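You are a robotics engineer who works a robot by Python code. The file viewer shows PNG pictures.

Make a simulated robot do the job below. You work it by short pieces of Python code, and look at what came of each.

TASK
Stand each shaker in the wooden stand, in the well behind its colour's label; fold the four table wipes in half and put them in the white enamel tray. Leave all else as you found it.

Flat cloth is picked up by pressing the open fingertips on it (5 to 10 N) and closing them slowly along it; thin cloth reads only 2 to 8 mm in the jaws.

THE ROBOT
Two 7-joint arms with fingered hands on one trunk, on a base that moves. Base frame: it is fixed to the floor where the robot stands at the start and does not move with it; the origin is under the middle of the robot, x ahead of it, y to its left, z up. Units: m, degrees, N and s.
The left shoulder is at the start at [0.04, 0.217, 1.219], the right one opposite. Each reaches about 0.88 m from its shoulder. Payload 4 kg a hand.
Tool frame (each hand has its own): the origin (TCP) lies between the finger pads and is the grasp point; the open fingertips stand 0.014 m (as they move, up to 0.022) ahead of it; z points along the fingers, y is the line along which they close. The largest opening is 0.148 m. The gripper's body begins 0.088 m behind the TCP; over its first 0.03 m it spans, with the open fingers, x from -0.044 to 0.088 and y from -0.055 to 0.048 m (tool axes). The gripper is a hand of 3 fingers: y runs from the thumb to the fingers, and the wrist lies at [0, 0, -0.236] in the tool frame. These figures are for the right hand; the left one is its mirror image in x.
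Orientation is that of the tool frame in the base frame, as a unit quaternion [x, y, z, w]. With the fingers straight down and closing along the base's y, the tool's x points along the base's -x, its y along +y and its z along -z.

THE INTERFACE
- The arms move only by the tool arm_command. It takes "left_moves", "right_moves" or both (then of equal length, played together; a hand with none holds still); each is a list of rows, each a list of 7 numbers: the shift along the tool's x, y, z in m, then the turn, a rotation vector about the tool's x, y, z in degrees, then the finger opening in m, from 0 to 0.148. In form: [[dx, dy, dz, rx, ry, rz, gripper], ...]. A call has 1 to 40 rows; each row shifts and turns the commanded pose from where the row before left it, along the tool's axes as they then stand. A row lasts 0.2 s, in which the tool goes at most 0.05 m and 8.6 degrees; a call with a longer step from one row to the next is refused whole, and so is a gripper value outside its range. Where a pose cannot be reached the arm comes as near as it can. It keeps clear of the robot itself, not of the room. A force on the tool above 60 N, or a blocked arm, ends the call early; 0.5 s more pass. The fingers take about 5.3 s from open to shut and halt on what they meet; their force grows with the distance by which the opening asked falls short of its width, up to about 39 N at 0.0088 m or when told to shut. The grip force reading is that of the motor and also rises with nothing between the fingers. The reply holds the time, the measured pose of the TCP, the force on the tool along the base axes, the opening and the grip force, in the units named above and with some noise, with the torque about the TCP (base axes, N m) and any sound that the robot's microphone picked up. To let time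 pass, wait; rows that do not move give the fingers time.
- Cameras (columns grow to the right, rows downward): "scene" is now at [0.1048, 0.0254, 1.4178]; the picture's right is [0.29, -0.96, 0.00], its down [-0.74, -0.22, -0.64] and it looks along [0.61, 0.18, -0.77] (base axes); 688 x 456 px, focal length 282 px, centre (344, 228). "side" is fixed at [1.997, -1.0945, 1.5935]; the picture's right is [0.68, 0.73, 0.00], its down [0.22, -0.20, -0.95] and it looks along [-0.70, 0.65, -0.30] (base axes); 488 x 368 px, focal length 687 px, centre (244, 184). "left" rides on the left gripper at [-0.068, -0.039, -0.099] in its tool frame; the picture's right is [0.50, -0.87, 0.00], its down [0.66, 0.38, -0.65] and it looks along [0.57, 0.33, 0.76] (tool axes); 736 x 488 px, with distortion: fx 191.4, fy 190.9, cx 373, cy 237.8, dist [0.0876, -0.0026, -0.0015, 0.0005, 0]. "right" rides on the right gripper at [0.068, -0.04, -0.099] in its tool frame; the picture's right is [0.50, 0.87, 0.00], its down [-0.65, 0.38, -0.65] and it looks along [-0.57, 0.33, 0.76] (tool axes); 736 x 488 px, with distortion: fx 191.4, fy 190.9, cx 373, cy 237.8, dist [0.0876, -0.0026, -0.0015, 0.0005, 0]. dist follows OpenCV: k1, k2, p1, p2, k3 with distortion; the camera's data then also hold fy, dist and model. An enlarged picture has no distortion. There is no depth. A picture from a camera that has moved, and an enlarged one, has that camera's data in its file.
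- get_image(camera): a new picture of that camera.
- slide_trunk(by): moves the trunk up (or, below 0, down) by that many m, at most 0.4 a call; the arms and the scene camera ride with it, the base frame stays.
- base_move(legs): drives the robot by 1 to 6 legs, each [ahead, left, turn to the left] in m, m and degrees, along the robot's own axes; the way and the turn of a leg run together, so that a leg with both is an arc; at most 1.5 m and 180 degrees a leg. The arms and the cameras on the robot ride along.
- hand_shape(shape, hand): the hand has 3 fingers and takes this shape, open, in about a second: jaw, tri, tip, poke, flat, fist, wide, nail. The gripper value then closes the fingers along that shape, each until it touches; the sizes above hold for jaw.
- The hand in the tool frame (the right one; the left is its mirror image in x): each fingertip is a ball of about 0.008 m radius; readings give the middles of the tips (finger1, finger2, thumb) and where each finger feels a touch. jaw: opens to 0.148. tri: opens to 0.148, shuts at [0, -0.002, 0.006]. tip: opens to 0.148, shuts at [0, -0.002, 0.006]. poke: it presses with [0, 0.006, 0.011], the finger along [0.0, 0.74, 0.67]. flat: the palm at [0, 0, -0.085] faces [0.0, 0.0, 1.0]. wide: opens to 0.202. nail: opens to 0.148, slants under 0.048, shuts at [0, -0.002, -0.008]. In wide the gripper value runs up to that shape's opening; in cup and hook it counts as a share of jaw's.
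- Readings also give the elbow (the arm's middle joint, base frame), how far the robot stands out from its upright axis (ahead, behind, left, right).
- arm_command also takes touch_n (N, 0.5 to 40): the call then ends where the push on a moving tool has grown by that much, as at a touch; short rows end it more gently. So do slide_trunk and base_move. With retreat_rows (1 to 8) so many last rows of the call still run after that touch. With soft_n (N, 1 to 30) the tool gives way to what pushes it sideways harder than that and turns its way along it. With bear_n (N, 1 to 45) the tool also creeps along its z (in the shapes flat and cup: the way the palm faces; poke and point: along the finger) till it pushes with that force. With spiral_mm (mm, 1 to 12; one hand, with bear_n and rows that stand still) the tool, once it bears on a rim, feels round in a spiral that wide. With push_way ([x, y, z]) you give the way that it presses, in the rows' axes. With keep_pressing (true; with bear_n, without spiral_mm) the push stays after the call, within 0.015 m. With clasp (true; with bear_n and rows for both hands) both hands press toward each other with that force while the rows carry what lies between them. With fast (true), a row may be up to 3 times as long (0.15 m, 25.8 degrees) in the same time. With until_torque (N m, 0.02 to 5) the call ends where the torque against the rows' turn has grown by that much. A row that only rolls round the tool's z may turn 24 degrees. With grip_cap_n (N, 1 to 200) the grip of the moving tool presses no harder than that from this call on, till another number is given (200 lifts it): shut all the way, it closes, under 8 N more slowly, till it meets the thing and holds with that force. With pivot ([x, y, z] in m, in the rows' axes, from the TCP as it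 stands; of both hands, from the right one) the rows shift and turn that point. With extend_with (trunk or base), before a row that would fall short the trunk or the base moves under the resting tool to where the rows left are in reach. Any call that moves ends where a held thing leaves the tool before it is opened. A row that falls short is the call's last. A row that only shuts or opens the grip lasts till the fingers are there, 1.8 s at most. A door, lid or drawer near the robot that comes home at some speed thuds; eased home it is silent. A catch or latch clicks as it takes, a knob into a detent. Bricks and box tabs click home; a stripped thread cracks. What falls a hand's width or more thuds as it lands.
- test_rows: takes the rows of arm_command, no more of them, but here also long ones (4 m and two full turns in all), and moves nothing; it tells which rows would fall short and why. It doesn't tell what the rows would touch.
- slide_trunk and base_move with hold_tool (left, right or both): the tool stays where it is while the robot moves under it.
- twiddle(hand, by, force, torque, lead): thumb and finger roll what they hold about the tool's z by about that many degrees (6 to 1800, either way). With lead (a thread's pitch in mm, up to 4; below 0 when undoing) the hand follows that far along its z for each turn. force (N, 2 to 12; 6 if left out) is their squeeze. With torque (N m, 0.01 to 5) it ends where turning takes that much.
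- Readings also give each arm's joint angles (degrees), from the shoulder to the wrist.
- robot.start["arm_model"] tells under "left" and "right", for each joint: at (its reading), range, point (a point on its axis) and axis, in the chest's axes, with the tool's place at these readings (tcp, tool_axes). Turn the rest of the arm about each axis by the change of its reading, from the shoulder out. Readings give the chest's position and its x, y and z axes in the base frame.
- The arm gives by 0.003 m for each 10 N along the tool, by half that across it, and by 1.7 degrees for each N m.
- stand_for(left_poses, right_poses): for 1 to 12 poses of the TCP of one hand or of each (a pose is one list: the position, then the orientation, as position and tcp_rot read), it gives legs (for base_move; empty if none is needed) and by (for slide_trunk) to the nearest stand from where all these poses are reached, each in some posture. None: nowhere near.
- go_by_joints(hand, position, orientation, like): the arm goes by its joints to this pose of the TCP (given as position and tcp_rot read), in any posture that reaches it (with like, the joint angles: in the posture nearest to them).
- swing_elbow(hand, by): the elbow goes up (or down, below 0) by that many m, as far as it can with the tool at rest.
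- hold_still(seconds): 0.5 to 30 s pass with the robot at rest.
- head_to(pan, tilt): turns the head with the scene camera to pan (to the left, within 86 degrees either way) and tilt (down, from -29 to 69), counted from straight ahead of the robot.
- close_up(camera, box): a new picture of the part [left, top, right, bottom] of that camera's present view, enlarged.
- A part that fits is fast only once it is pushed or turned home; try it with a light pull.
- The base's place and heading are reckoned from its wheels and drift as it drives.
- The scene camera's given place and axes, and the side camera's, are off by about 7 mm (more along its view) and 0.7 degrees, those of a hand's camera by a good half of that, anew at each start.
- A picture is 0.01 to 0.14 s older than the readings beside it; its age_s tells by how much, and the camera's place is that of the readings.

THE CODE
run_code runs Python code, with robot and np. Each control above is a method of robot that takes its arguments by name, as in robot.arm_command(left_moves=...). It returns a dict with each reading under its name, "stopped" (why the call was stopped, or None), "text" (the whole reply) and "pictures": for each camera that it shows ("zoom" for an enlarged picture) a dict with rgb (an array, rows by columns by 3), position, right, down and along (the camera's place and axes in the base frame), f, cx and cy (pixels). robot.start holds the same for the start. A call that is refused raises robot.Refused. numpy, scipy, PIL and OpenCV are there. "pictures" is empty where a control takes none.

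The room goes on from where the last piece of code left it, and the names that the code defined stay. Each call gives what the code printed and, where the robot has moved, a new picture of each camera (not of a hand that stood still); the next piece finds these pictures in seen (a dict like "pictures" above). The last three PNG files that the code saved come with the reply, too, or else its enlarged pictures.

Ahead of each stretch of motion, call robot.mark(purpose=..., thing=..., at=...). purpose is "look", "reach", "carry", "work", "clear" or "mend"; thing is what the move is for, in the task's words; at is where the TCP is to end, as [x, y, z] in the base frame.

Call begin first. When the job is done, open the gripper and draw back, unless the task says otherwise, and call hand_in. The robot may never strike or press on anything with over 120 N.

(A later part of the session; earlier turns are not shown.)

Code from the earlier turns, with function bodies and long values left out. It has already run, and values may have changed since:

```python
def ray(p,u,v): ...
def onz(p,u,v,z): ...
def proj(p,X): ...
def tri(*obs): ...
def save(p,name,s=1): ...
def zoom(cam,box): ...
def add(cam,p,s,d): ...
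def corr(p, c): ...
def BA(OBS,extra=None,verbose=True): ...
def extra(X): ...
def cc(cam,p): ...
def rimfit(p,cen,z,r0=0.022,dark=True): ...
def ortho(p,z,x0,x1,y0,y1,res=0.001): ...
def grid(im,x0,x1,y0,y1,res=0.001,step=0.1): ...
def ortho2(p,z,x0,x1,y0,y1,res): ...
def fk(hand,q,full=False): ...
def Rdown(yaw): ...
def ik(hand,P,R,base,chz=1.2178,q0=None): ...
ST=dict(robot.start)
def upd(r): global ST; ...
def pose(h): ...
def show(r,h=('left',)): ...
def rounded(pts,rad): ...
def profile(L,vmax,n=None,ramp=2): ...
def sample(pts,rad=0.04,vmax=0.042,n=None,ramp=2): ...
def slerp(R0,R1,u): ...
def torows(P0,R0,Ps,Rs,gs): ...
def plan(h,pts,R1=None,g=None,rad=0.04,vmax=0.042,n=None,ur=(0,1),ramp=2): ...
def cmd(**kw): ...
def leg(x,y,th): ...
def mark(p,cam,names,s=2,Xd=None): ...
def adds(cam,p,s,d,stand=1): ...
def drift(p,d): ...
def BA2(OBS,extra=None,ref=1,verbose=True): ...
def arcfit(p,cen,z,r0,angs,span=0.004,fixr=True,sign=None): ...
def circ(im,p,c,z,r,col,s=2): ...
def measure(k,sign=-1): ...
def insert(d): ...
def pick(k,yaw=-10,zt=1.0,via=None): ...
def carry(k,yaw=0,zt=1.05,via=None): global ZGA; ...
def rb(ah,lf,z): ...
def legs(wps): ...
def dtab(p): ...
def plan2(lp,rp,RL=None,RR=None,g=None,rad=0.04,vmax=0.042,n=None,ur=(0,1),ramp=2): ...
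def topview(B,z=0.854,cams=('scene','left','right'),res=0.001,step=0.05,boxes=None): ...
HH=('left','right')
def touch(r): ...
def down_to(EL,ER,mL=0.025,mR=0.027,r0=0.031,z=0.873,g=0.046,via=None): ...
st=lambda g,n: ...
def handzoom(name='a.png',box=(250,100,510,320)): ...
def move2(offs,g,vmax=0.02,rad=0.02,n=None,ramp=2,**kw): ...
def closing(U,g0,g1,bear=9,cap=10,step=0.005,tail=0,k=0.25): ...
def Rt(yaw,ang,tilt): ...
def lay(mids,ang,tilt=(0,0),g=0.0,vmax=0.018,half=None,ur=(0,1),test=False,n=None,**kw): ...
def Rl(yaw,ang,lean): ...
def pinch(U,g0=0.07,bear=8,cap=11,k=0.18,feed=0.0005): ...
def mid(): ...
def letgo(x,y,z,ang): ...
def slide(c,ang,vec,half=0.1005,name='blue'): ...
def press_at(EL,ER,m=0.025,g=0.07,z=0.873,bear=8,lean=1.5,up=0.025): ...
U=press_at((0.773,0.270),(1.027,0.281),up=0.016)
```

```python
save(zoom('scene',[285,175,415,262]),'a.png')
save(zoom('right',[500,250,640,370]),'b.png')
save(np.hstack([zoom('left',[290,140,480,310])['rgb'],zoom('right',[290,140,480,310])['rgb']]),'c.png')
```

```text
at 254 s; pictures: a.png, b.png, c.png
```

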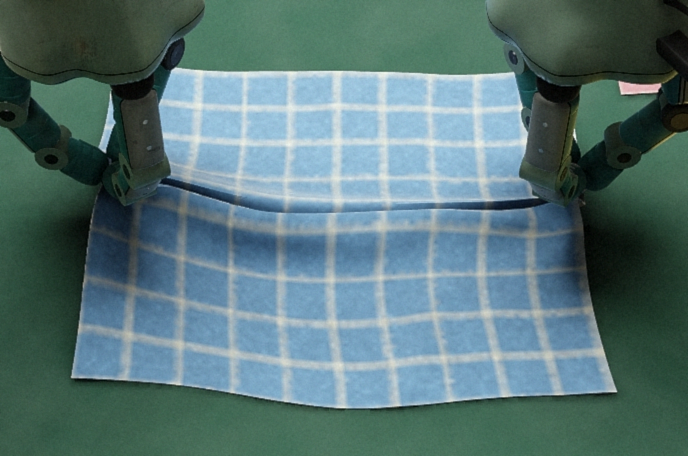

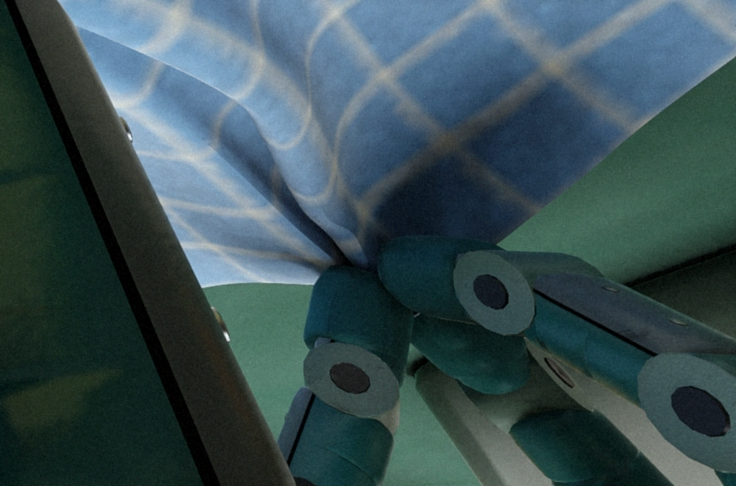

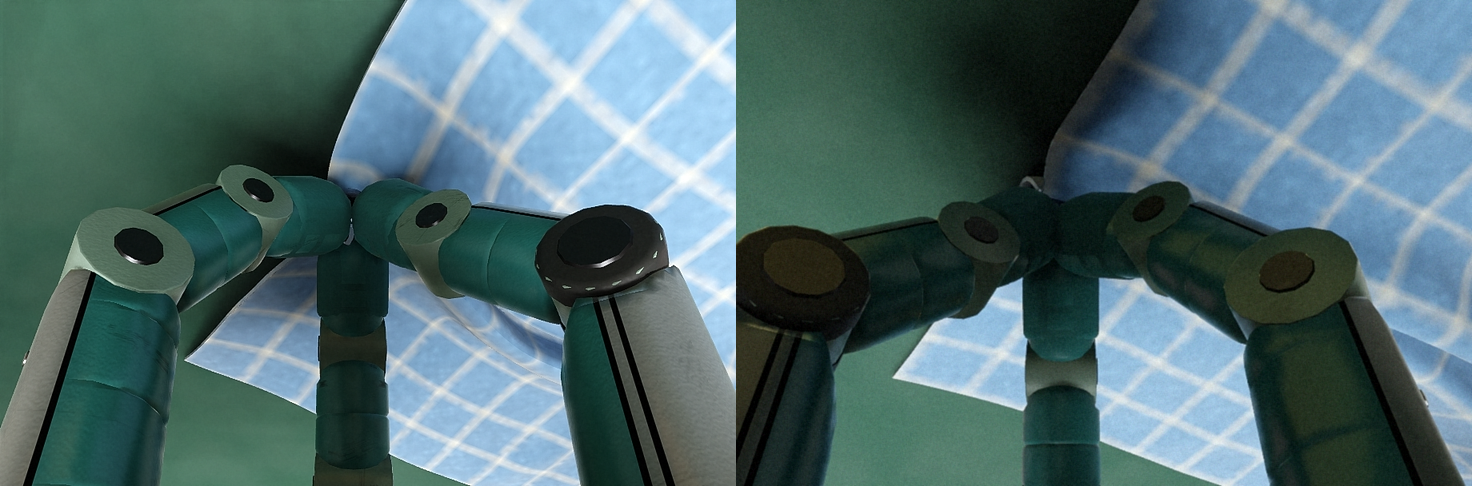

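```python
save(topview((0.72,1.10,0.13,0.43),z=0.855,cams=('left','right'),res=0.00055),'a.png')
```

```text
at 254 s; pictures: a.png
```

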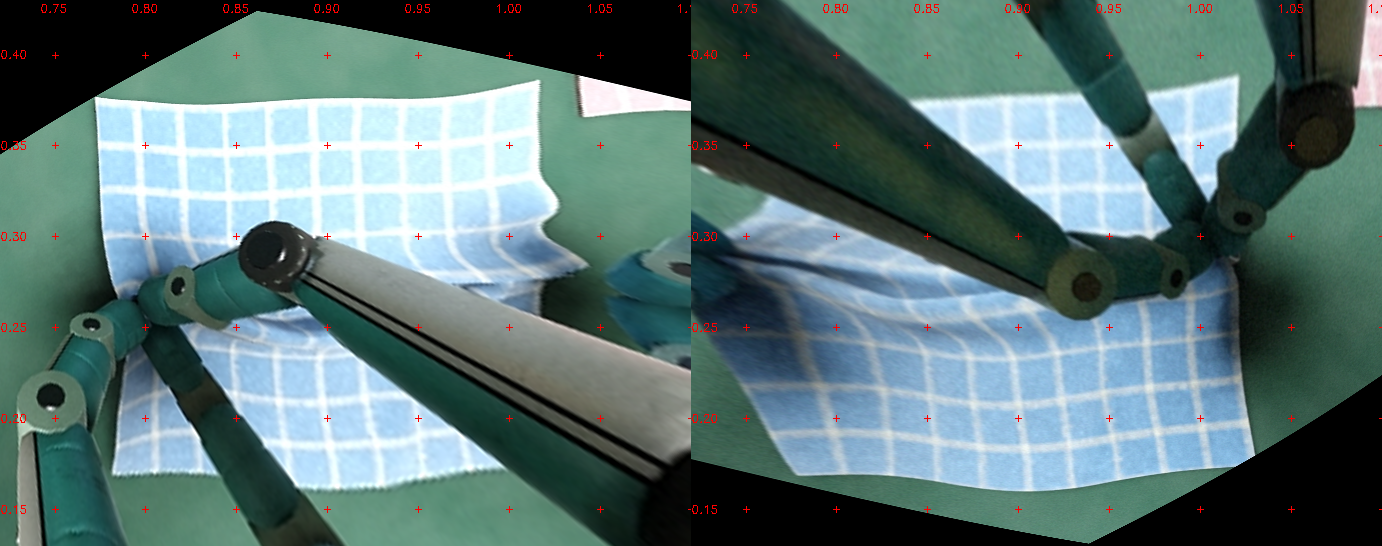

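```python
robot.mark(purpose='mend',thing='blue wipe',at=[0.785,0.265,0.868])
r=cmd(left_moves=[[0,0,0,0,0,0,0.04],[0,0,0,0,0,0,0.075]],right_moves=[[0,0,0,0,0,0,0.04],[0,0,0,0,0,0,0.075]]); show(r,HH); touch(r)
save(topview((0.72,1.10,0.13,0.43),z=0.855,cams=('left','right'),res=0.00055),'a.png')
save(zoom('scene',[285,175,415,262]),'b.png')
```

```text
t=256.1 stopped=None base=[0.9205, -0.3031, 92.9]
 left P=[0.7896 0.271  0.8919] yaw=152.4 z=[-0.028 -0.005 -1.   ] F=[-0.8, 1.0, -1.2] M=[-0.17, -0.12, 0.0] w=0.0741 gf=0.0 q=[87.3, 18.4, -102.1, 74.4, -118.1, 93.5, -2.0] el=[0.598, 0.08, 1.194]
 right P=[1.0121 0.2791 0.8922] yaw=92.6 z=[ 0.033 -0.004 -0.999] F=[0.6, 0.5, -0.4] M=[-0.07, 0.08, -0.02] w=0.0745 gf=0.0 q=[83.9, 21.4, -95.6, 76.5, -125.3, 99.3, 115.6] el=[1.223, 0.105, 1.177]
['left_fingertips: [[-0.039, 0.0221, 0.0057], [0.0401, 0.0229, 0.0059], [0.0003, -0.0444, 0.0061]]', 'right_fingertips: [[0.0389, 0.0219, 0.0064], [-0.0385, 0.0222, 0.0064], [-0.0003, -0.0461, 0.0063]]']
at 256 s; pictures: scene, right, left, side, a.png, b.png
```

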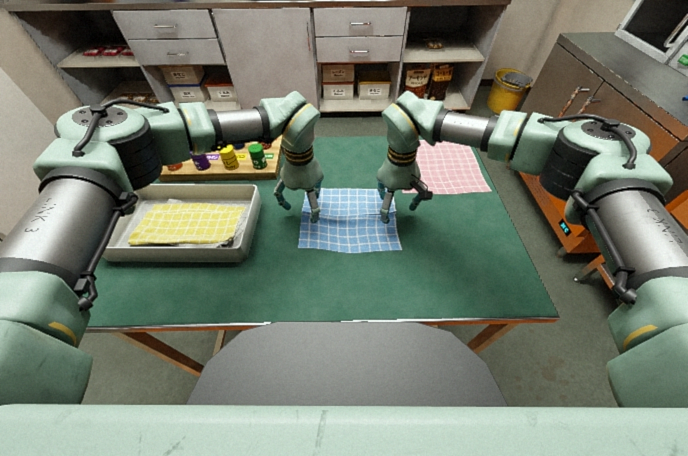

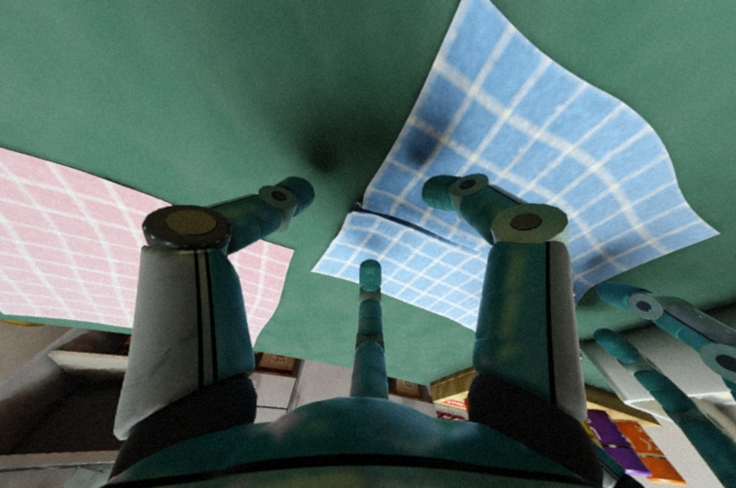

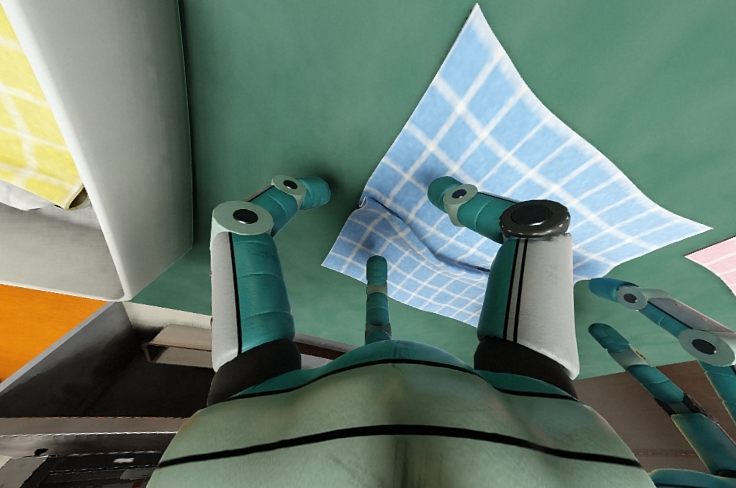

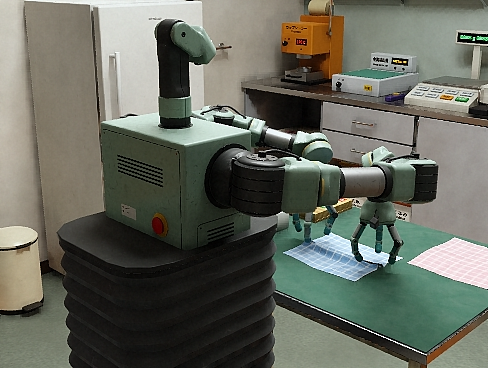

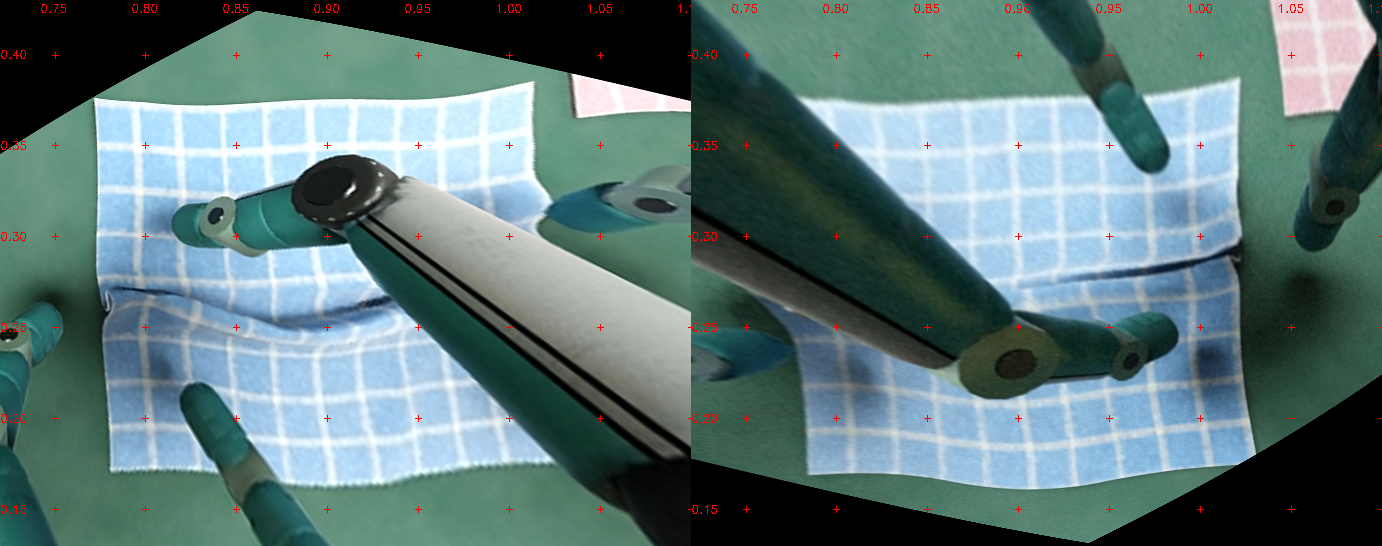

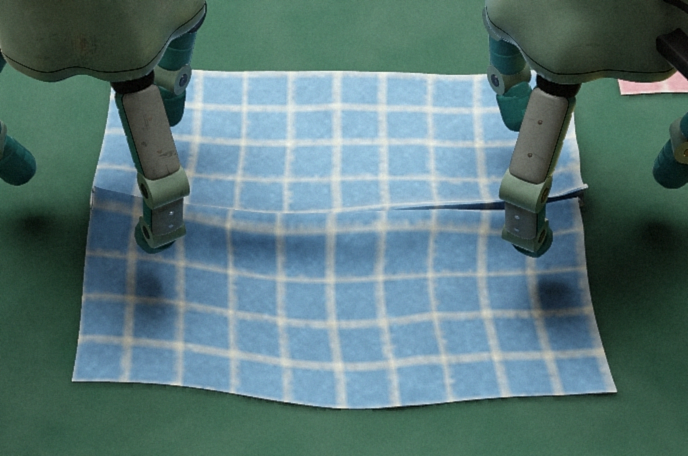

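```python
U=press_at((0.777,0.265),(1.022,0.275),m=0.029,g=0.075,z=0.873,bear=8,lean=1.5,up=0.014)
print(U)
if U is not None:
    r=pinch(U,g0=0.075,bear=8,cap=11)
    save(zoom('scene',[285,175,415,262]),'a.png')
    save(np.hstack([zoom('left',[290,140,480,310])['rgb'],zoom('right',[290,140,480,310])['rgb']]),'c.png')
```

```text
t=256.9 stopped=None base=[0.9205, -0.3031, 92.9]
 left P=[0.7832 0.2651 0.873 ] yaw=152.4 z=[-0.028 -0.005 -1.   ] F=[0.4, 0.3, 0.4] M=[-0.04, 0.08, 0.02] w=0.0745 gf=0.0 q=[85.4, 19.5, -102.4, 75.6, -119.1, 91.6, -0.7] el=[0.591, 0.077, 1.183]
 right P=[1.0154 0.2745 0.873 ] yaw=92.6 z=[ 0.023  0.003 -1.   ] F=[1.4, 0.1, 1.0] M=[-0.01, 0.24, -0.01] w=0.0745 gf=0.0 q=[81.6, 22.4, -95.4, 77.8, -126.5, 97.0, 117.3] el=[1.229, 0.102, 1.164]
t=258.3 stopped=None base=[0.9205, -0.3031, 92.9]
 left P=[0.7832 0.2647 0.8683] yaw=152.4 z=[-0.02  -0.007 -1.   ] F=[-1.1, 0.3, 8.3] M=[-0.35, -0.38, 0.01] w=0.0745 gf=0.0 q=[84.7, 19.3, -102.2, 74.5, -118.8, 91.1, -1.3] el=[0.5921, 0.077, 1.178]
 right P=[1.0152 0.2744 0.8682] yaw=92.6 z=[ 0.018  0.005 -1.   ] F=[1.9, 0.4, 9.2] M=[-0.23, 0.4, 0.0] w=0.0745 gf=0.0 q=[80.9, 22.2, -95.2, 76.7, -126.3, 96.3, 116.7] el=[1.228, 0.101, 1.159]
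['left_fingertips: [[-0.039, 0.0221, 0.0057], [0.0401, 0.0229, 0.0059], [0.0003, -0.0444, 0.0061]]', 'right_fingertips: [[0.0392, 0.0217, 0.0051], [-0.0385, 0.0222, 0.0064], [-0.0003, -0.0461, 0.0063]]']
[0.9992 0.0408]
t=263.1 stopped=None base=[0.9205, -0.303, 92.9]
 left P=[0.7946 0.2664 0.8654] yaw=152.3 z=[-0.023  0.006 -1.   ] F=[-4.4, 2.9, 7.8] M=[-0.04, 0.01, 0.04] w=0.0187 gf=11.5 q=[84.3, 17.9, -102.2, 74.1, -119.6, 90.6, 0.1] el=[0.601, 0.079, 1.176]
 right P=[1.0045 0.2738 0.8652] yaw=92.1 z=[ 0.032  0.005 -0.999] F=[5.3, -0.7, 9.4] M=[-0.15, -0.12, -0.02] w=0.016 gf=11.2 q=[80.8, 20.3, -95.6, 75.7, -127.0, 96.8, 118.1] el=[1.216, 0.104, 1.158]
['left_fingertips: [[-0.0086, 0.0028, 0.0027], [0.0074, 0.0043, 0.002], [-0.0002, -0.0135, 0.003]]', 'right_fingertips: [[0.01, 0.005, 0.0014], [-0.0061, 0.0039, 0.0036], [0.0002, -0.0117, 0.0046]]', 'right_touch: [-, -, [0.0006, -0.0108, 0.0133]]']
at 263 s; pictures: scene, right, left, side, a.png, c.png
```

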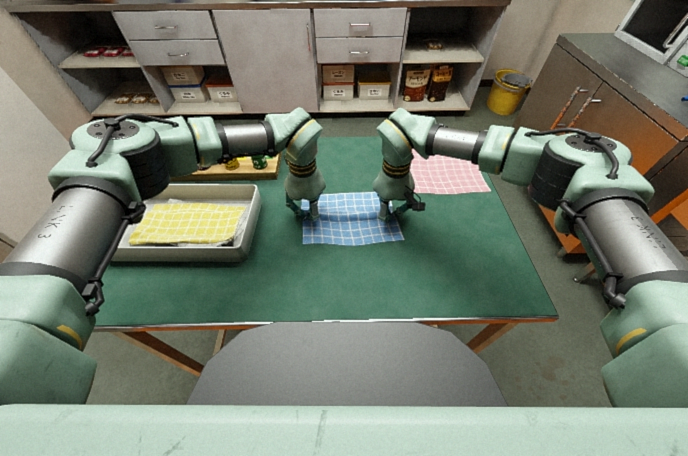

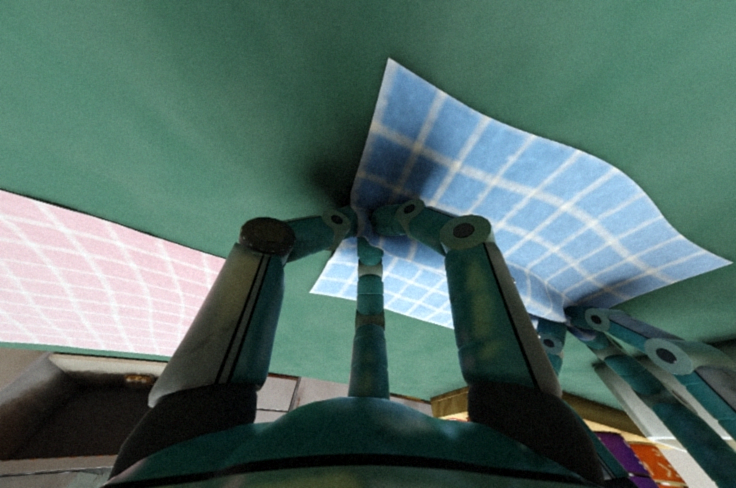

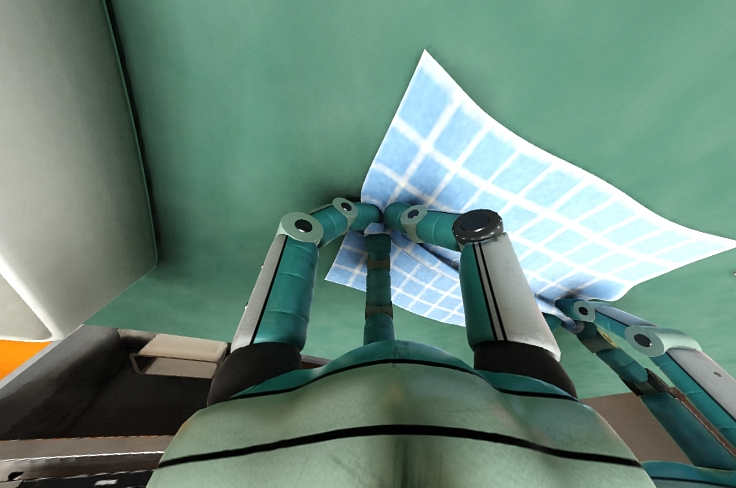

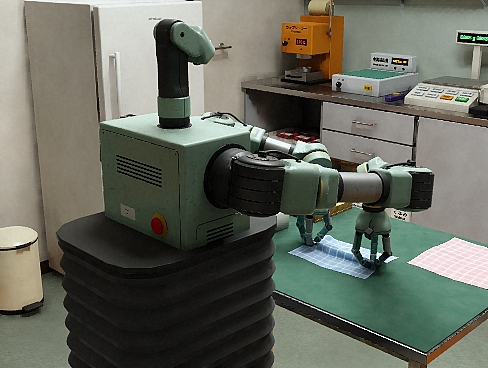

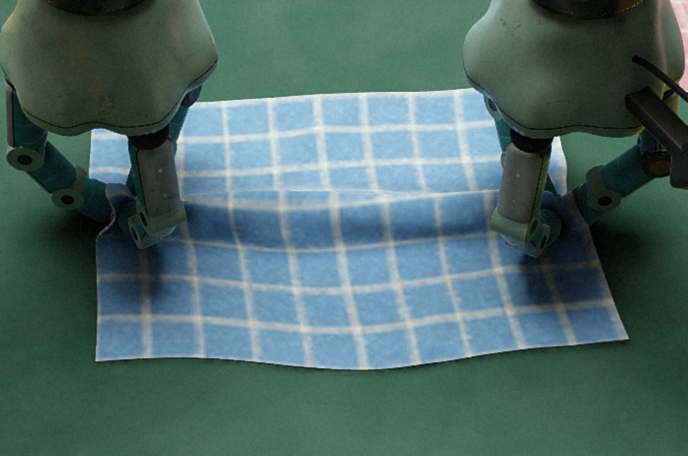

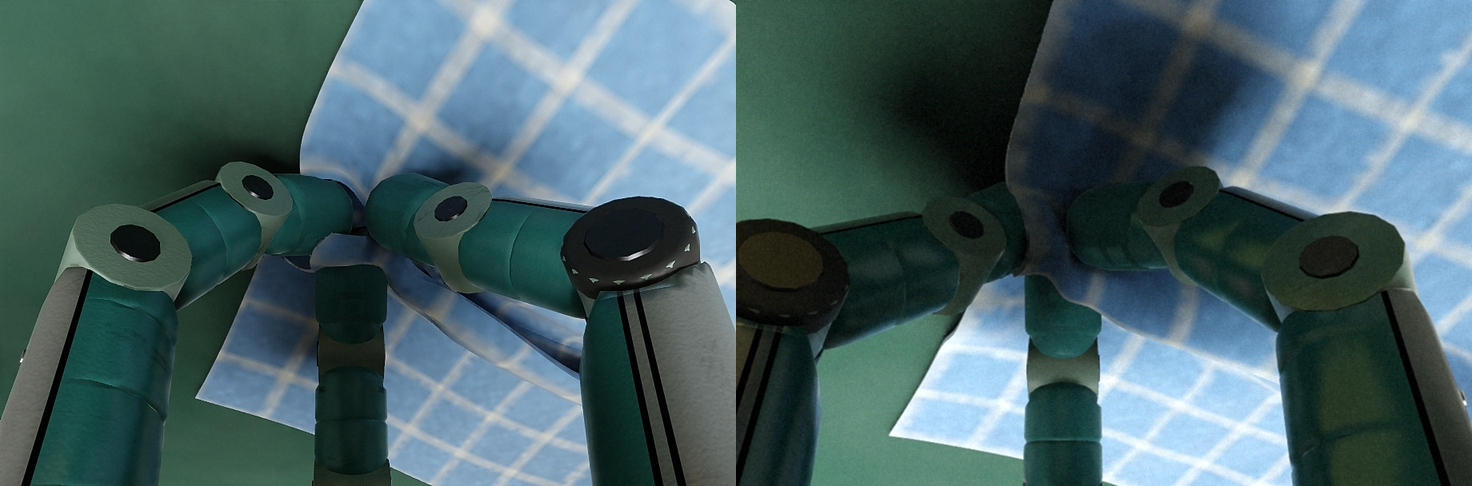

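```python
robot.mark(purpose='work',thing='blue wipe',at=[0.7946,0.2664,0.91])
r=move2([[0,0,0.045]],0.0,vmax=0.008,ramp=3)
save(zoom('scene',[285,165,415,252]),'a.png')
save(np.hstack([zoom('left',[290,140,480,310])['rgb'],zoom('right',[290,140,480,310])['rgb']]),'c.png')
```

```text
t=265.4 stopped=None base=[0.9205, -0.3031, 92.9]
 left P=[0.797  0.2648 0.9058] yaw=152.2 z=[-0.025 -0.    -1.   ] F=[-0.4, 0.6, -0.3] M=[-0.1, -0.06, 0.0] w=0.0172 gf=10.7 q=[88.7, 18.6, -101.9, 77.1, -117.7, 94.2, -0.4] el=[0.596, 0.08, 1.203]
 right P=[1.0033 0.274  0.9064] yaw=92.2 z=[ 0.025  0.003 -1.   ] F=[0.9, 0.5, -0.7] M=[-0.06, 0.15, -0.02] w=0.0109 gf=11.4 q=[85.1, 21.3, -95.1, 78.6, -125.3, 100.4, 117.5] el=[1.222, 0.106, 1.184]
['left_fingertips: [[-0.0077, 0.0025, 0.0035], [0.0083, 0.0025, 0.0023], [0.0004, -0.0125, 0.0023]]', 'right_fingertips: [[0.0096, 0.0045, 0.0025], [-0.0073, 0.0062, 0.0046], [0.0009, -0.0094, 0.0052]]']
at 265 s; pictures: scene, right, left, side, a.png, c.png
```

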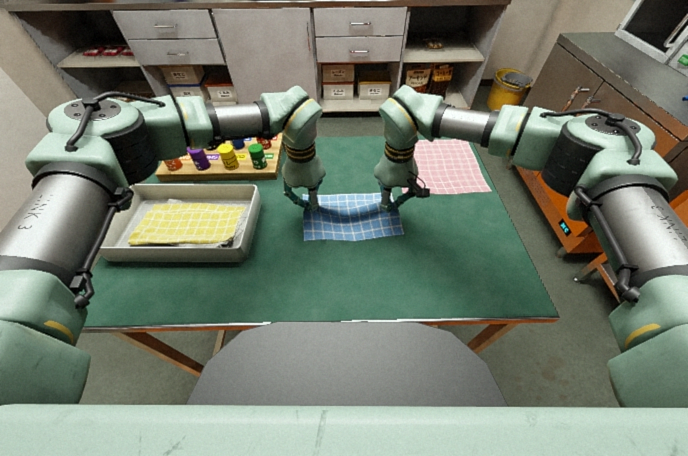

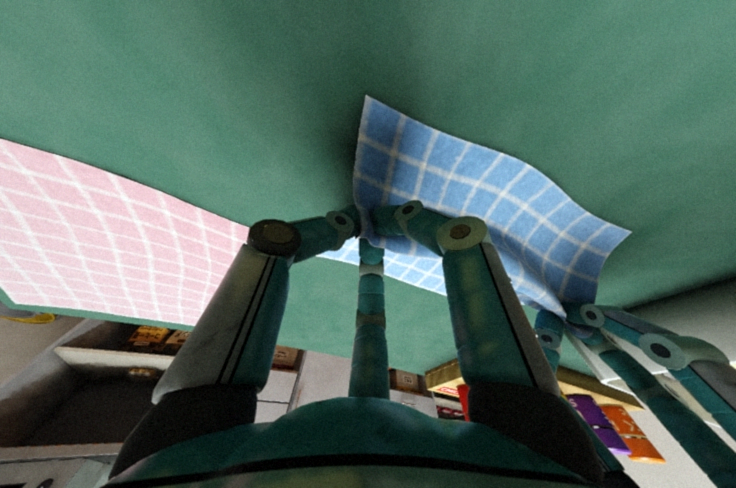

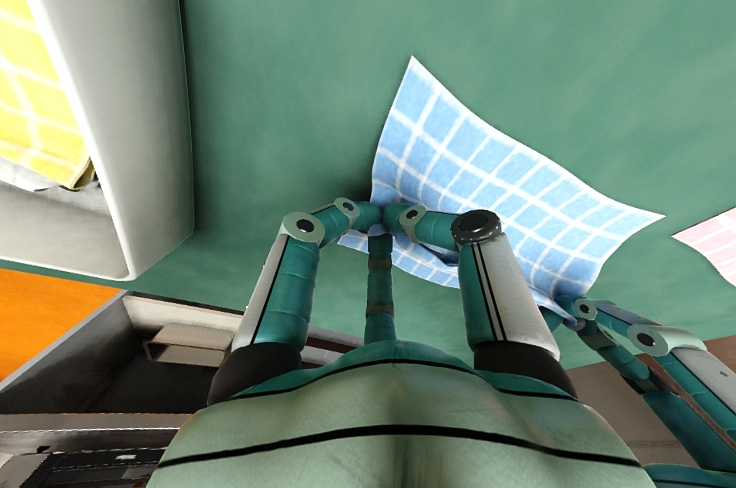

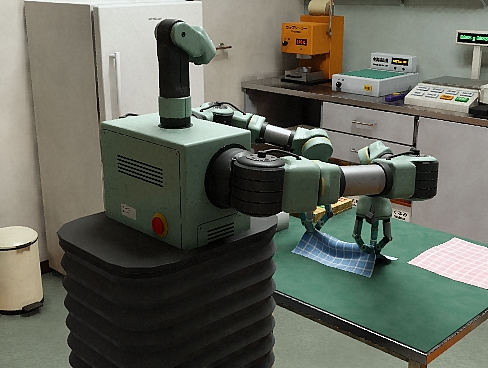

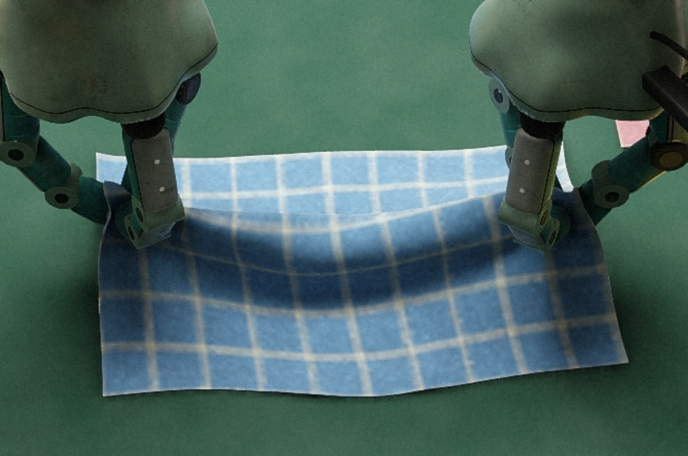

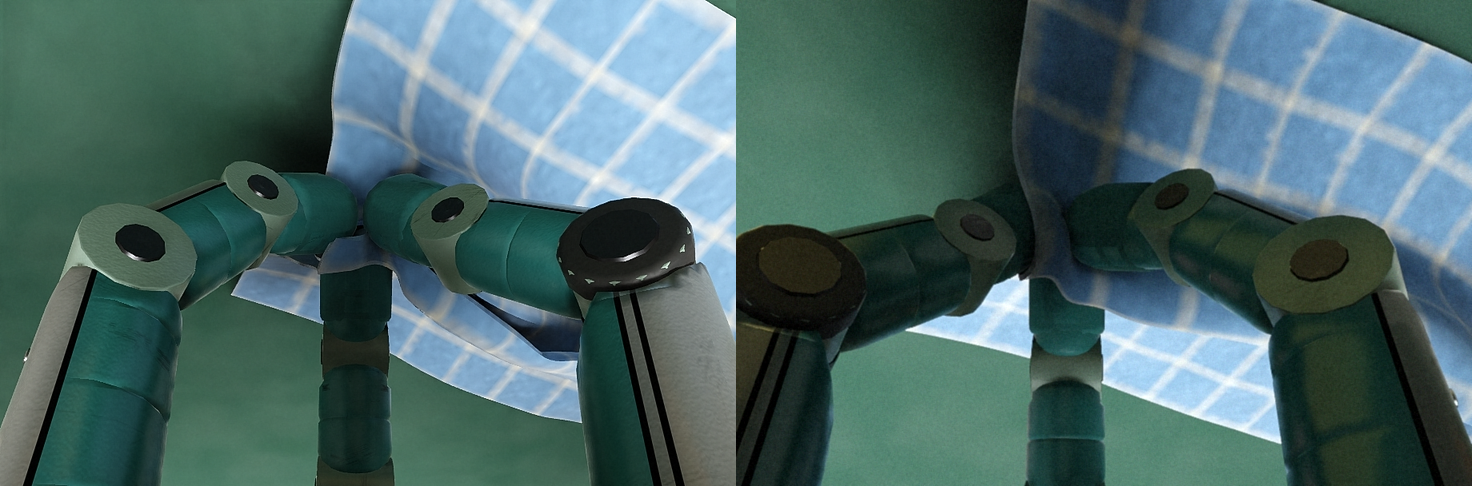

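```python
M=mid(); T=rb(0.60,0,1.05); T[0]=M[0]-0.002
robot.mark(purpose='carry',thing='blue wipe',at=[float(T[0]-0.1055),float(T[1]),1.05])
r=lay([M+[0,0,0.075],T],2.2,tilt=(16,28),vmax=0.02,half=0.1055,ur=(0.2,1))
save(zoom('scene',[270,130,430,262]),'a.png')
save(zoom('side',[270,170,420,300]),'b.png')
save(np.hstack([zoom('left',[290,100,520,330])['rgb'],zoom('right',[290,100,520,330])['rgb']]),'c.png')
```

```text
t=267.8 stopped=None base=[0.9205, -0.3031, 92.9]
 left P=[0.792  0.2921 1.05  ] yaw=153.3 z=[-0.014  0.275 -0.961] F=[0.0, -0.1, -1.9] M=[0.11, 0.01, -0.02] w=0.0172 gf=11.0 q=[102.7, 23.8, -98.5, 89.3, -122.1, 95.7, 6.5] el=[0.565, 0.062, 1.289]
 right P=[1.0029 0.3004 1.0505] yaw=92.4 z=[-0.018  0.467 -0.884] F=[0.3, 2.4, 1.1] M=[-0.43, 0.09, 0.01] w=0.0109 gf=10.7 q=[97.1, 29.2, -91.7, 102.9, -141.4, 99.7, 135.0] el=[1.27, 0.09, 1.257]
['left_fingertips: [[-0.0077, 0.0025, 0.0035], [0.0083, 0.0025, 0.0023], [0.0004, -0.0125, 0.0023]]', 'right_fingertips: [[0.0096, 0.0045, 0.0025], [-0.0073, 0.0062, 0.0046], [0.0009, -0.0094, 0.0052]]']
at 269 s; pictures: scene, right, left, side, a.png, b.png, c.png
```

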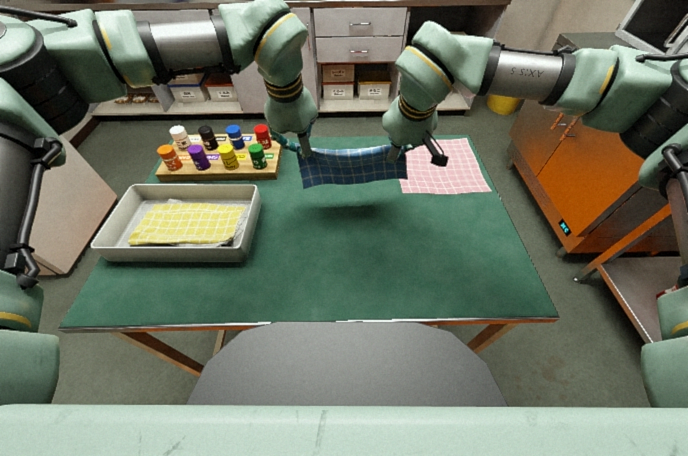

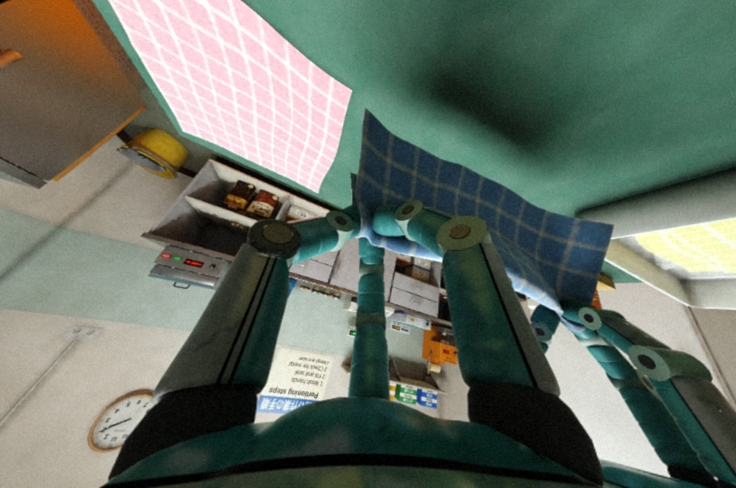

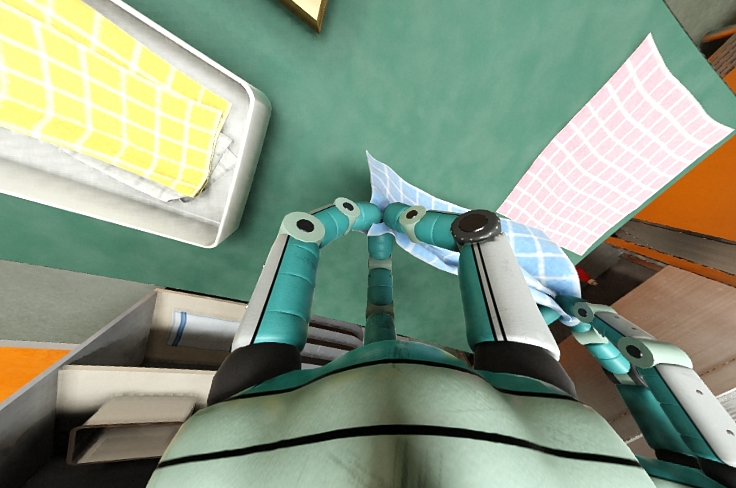

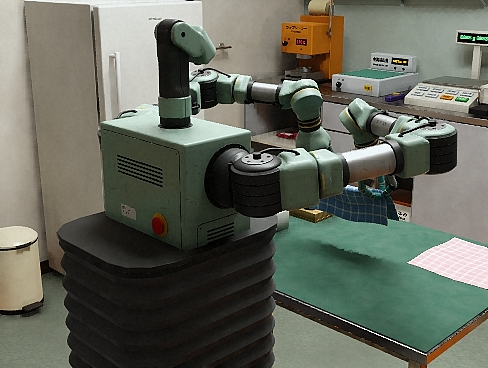

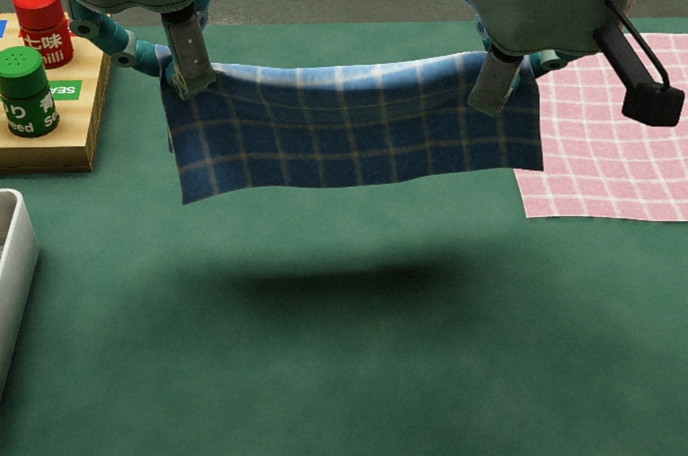

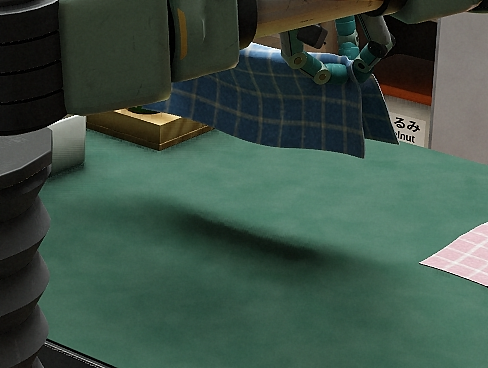

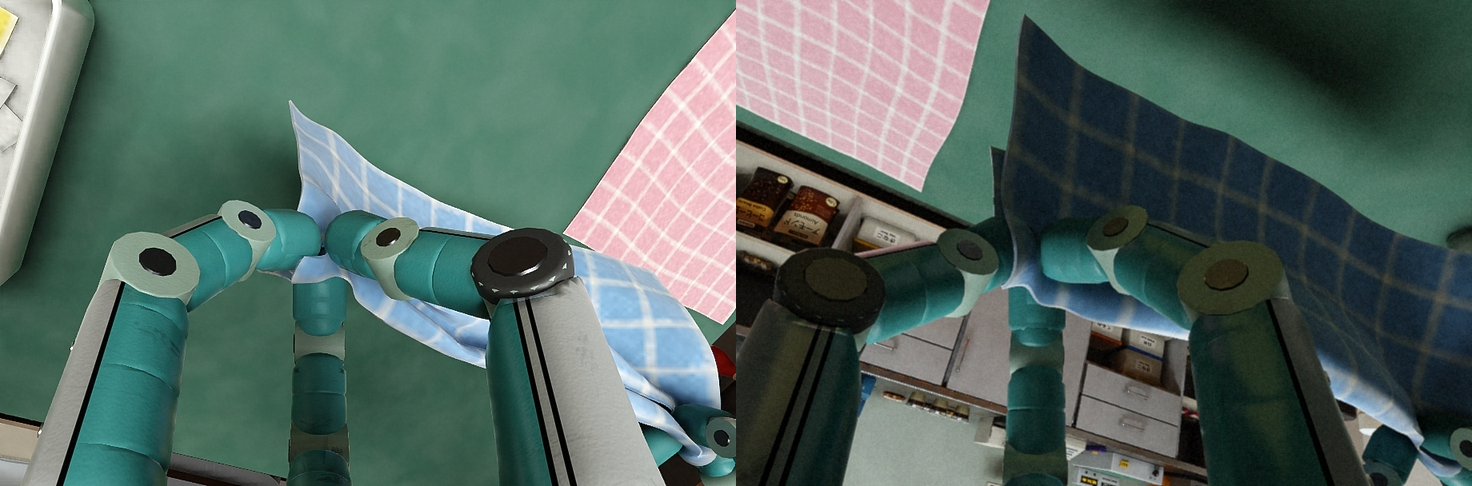

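```python
zs=zoom('scene',[270,130,430,262]); zd=zoom('side',[270,170,420,300]); zl=zoom('left',[290,100,520,330]); zr=zoom('right',[290,100,520,330])
save(np.hstack([zl['rgb'],zr['rgb']]),'c.png')
save(zoom('left',[360,200,600,350]),'a.png',1.5)
save(zoom('side',[310,170,400,238]),'b.png',2)
```

```text
at 269 s; pictures: c.png, a.png, b.png
```

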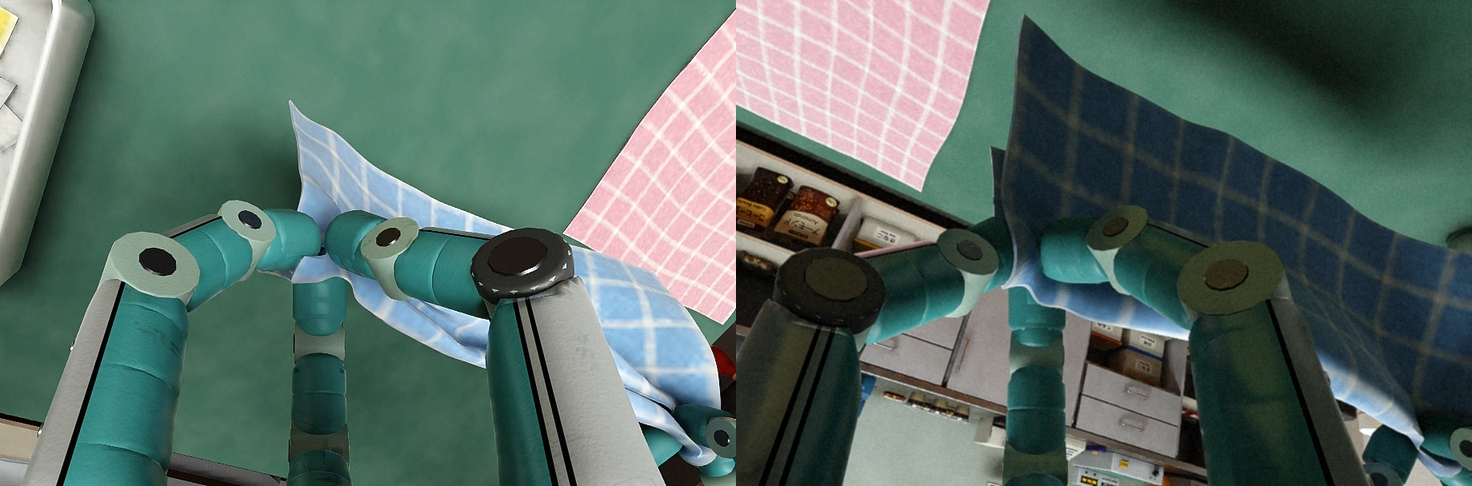

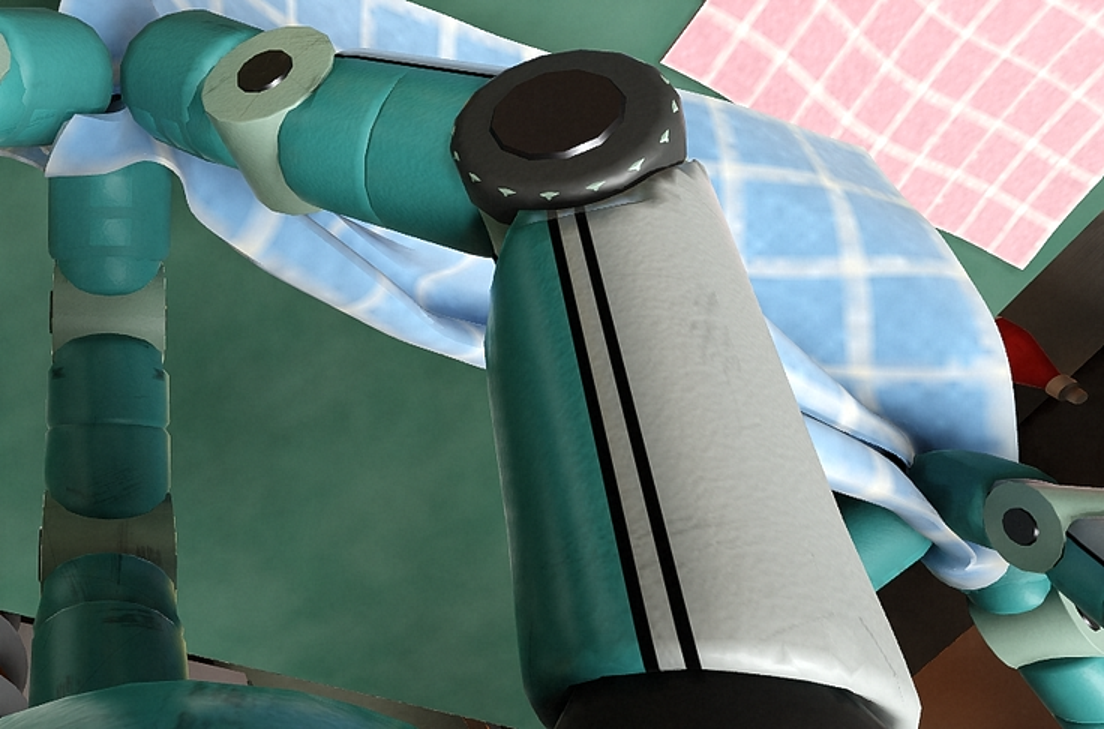

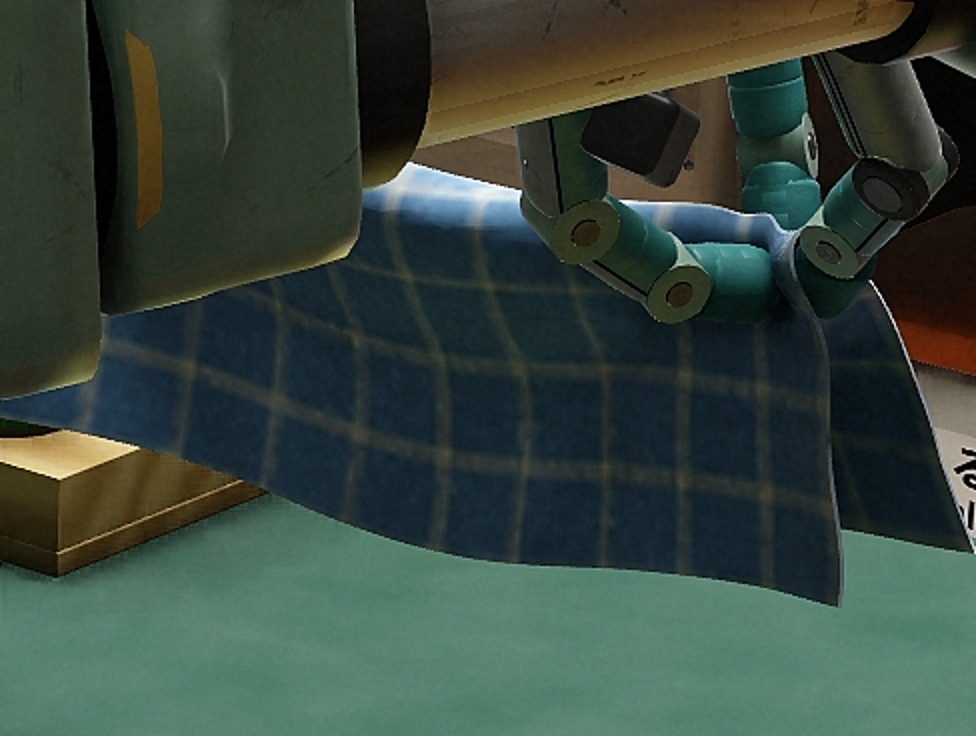

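```python
S,L,Rr=cc('scene',zs),cc('left',zl),cc('right',zr)
NR=tri((S,543,170),(Rr,289,16)); print('NR',NR, np.linalg.norm(NR[0]-pose('right')[0]))
FL=tri((S,170,152),(L,290,100)); print('FL',FL, np.linalg.norm(FL[0]-pose('left')[0]))
pr=cc('right',robot.get_image(camera='right')['pictures']['right'])
NL=tri((S,183,204),(pr,613,224)); print('NL',NL, np.linalg.norm(NL[0]-pose('left')[0]))
try:
    D=cc('side',zd); print('NR side',tri((D,364,158),(Rr,289,16))); FR=tri((D,398,144),(Rr,255,147)); print('FR',FR,np.linalg.norm(FR[0]-pose('right')[0]))
except Exception as e: print(e)
```

```text
NR (array([1.034 , 0.2872, 0.9776]), [0.0, 0.0]) 0.08036229478151556
FL (array([0.7738, 0.3324, 0.9411]), [0.0009, 0.0009]) 0.11754808699180193
NL (array([0.799 , 0.2523, 0.9676]), [0.0008, 0.0008]) 0.09176963012601322
NR side (array([1.0325, 0.2991, 0.9604]), [0.0003, 0.0003])
FR (array([1.0137, 0.3811, 0.9487]), [0.0014, 0.0014]) 0.1303442989462683
at 269 s; pictures: none, as the robot has not moved
```

```python
o,d=ray(D,364,158); d=d/np.linalg.norm(d); X=NR[0]; off=(X-o)-d*((X-o)@d); print(off)
D2=dict(D); D2['position']=np.array(D['position'])+off
FR=tri((D2,398,144),(Rr,255,147)); print('FR',FR,np.linalg.norm(FR[0]-pose('right')[0]))
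print(proj(D2,pose('right')[0]), proj(L,FR[0]))
save(zd,'a.png',2)
save(topview((0.28,0.75,0.05,0.50),z=0.912,cams=('scene',),res=0.0007),'b.png')
```

```text
[-0.0068  0.0006  0.0117]
FR (array([1.018 , 0.3622, 0.9671]), [0.0008, 0.0008]) 0.10489375006034286
[[349.2365  70.1314]] [[658.3496 281.2514]]
at 269 s; pictures: a.png, b.png
```

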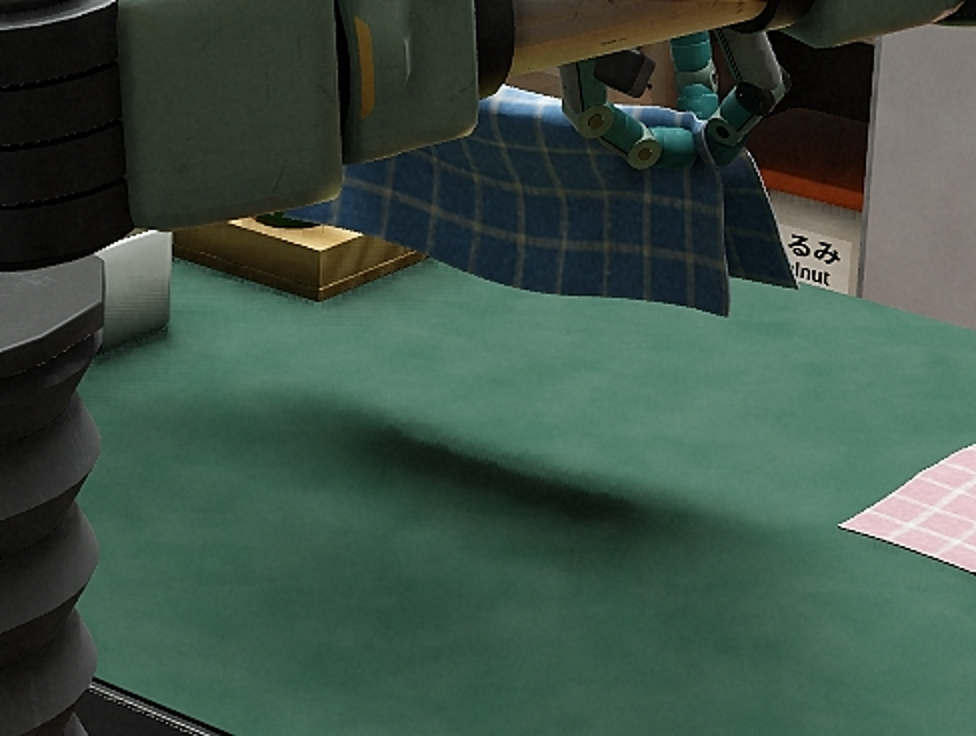

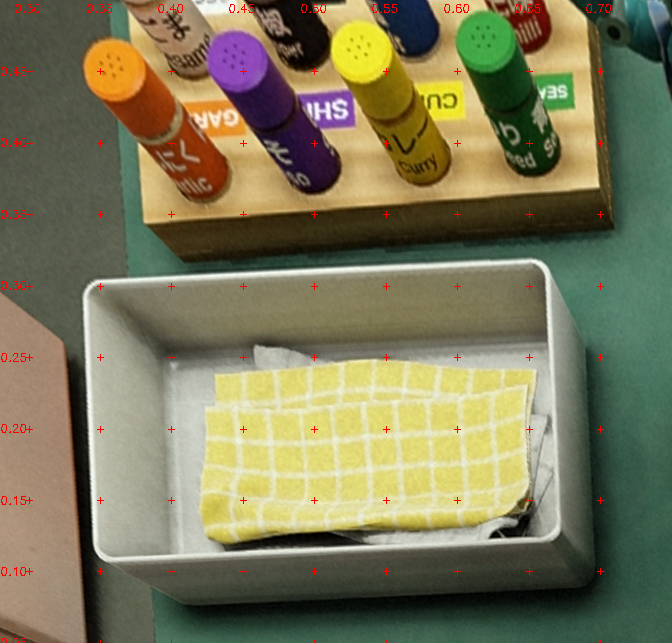

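```python
dx=mid()[0]-ST['robot x, y, heading'][0]
robot.mark(purpose='carry',thing='blue wipe',at=[0.40,0.265,1.05])
r=upd(robot.base_move(legs=[leg(0.508-dx-0.006,-0.326,92.3)])); show(r,HH); touch(r); print(mid())
save(topview((0.28,0.75,0.05,0.50),z=0.912,cams=('scene','left'),res=0.0007),'b.png')
```

```text
t=271.9 stopped=None base=[0.5247, -0.321, 92.8]
 left P=[0.4027 0.2746 1.0493] yaw=152.8 z=[-0.009  0.274 -0.962] F=[0.1, -0.8, -1.7] M=[0.23, 0.02, -0.01] w=0.0172 gf=10.8 q=[102.7, 23.8, -98.6, 89.2, -122.1, 95.7, 6.6] el=[0.175, 0.046, 1.289]
 right P=[0.6135 0.2805 1.0505] yaw=92.0 z=[-0.013  0.466 -0.884] F=[-0.6, 1.6, 0.9] M=[-0.29, -0.05, -0.05] w=0.0109 gf=10.8 q=[97.1, 29.2, -91.7, 102.9, -141.4, 99.7, 135.0] el=[0.88, 0.068, 1.257]
['left_fingertips: [[-0.0077, 0.0025, 0.0035], [0.0083, 0.0025, 0.0023], [0.0004, -0.0125, 0.0023]]', 'right_fingertips: [[0.0096, 0.0045, 0.0025], [-0.0073, 0.0062, 0.0046], [0.0009, -0.0094, 0.0052]]']
[0.5081 0.2776 1.0499]
at 272 s; pictures: scene, right, left, side, b.png
```

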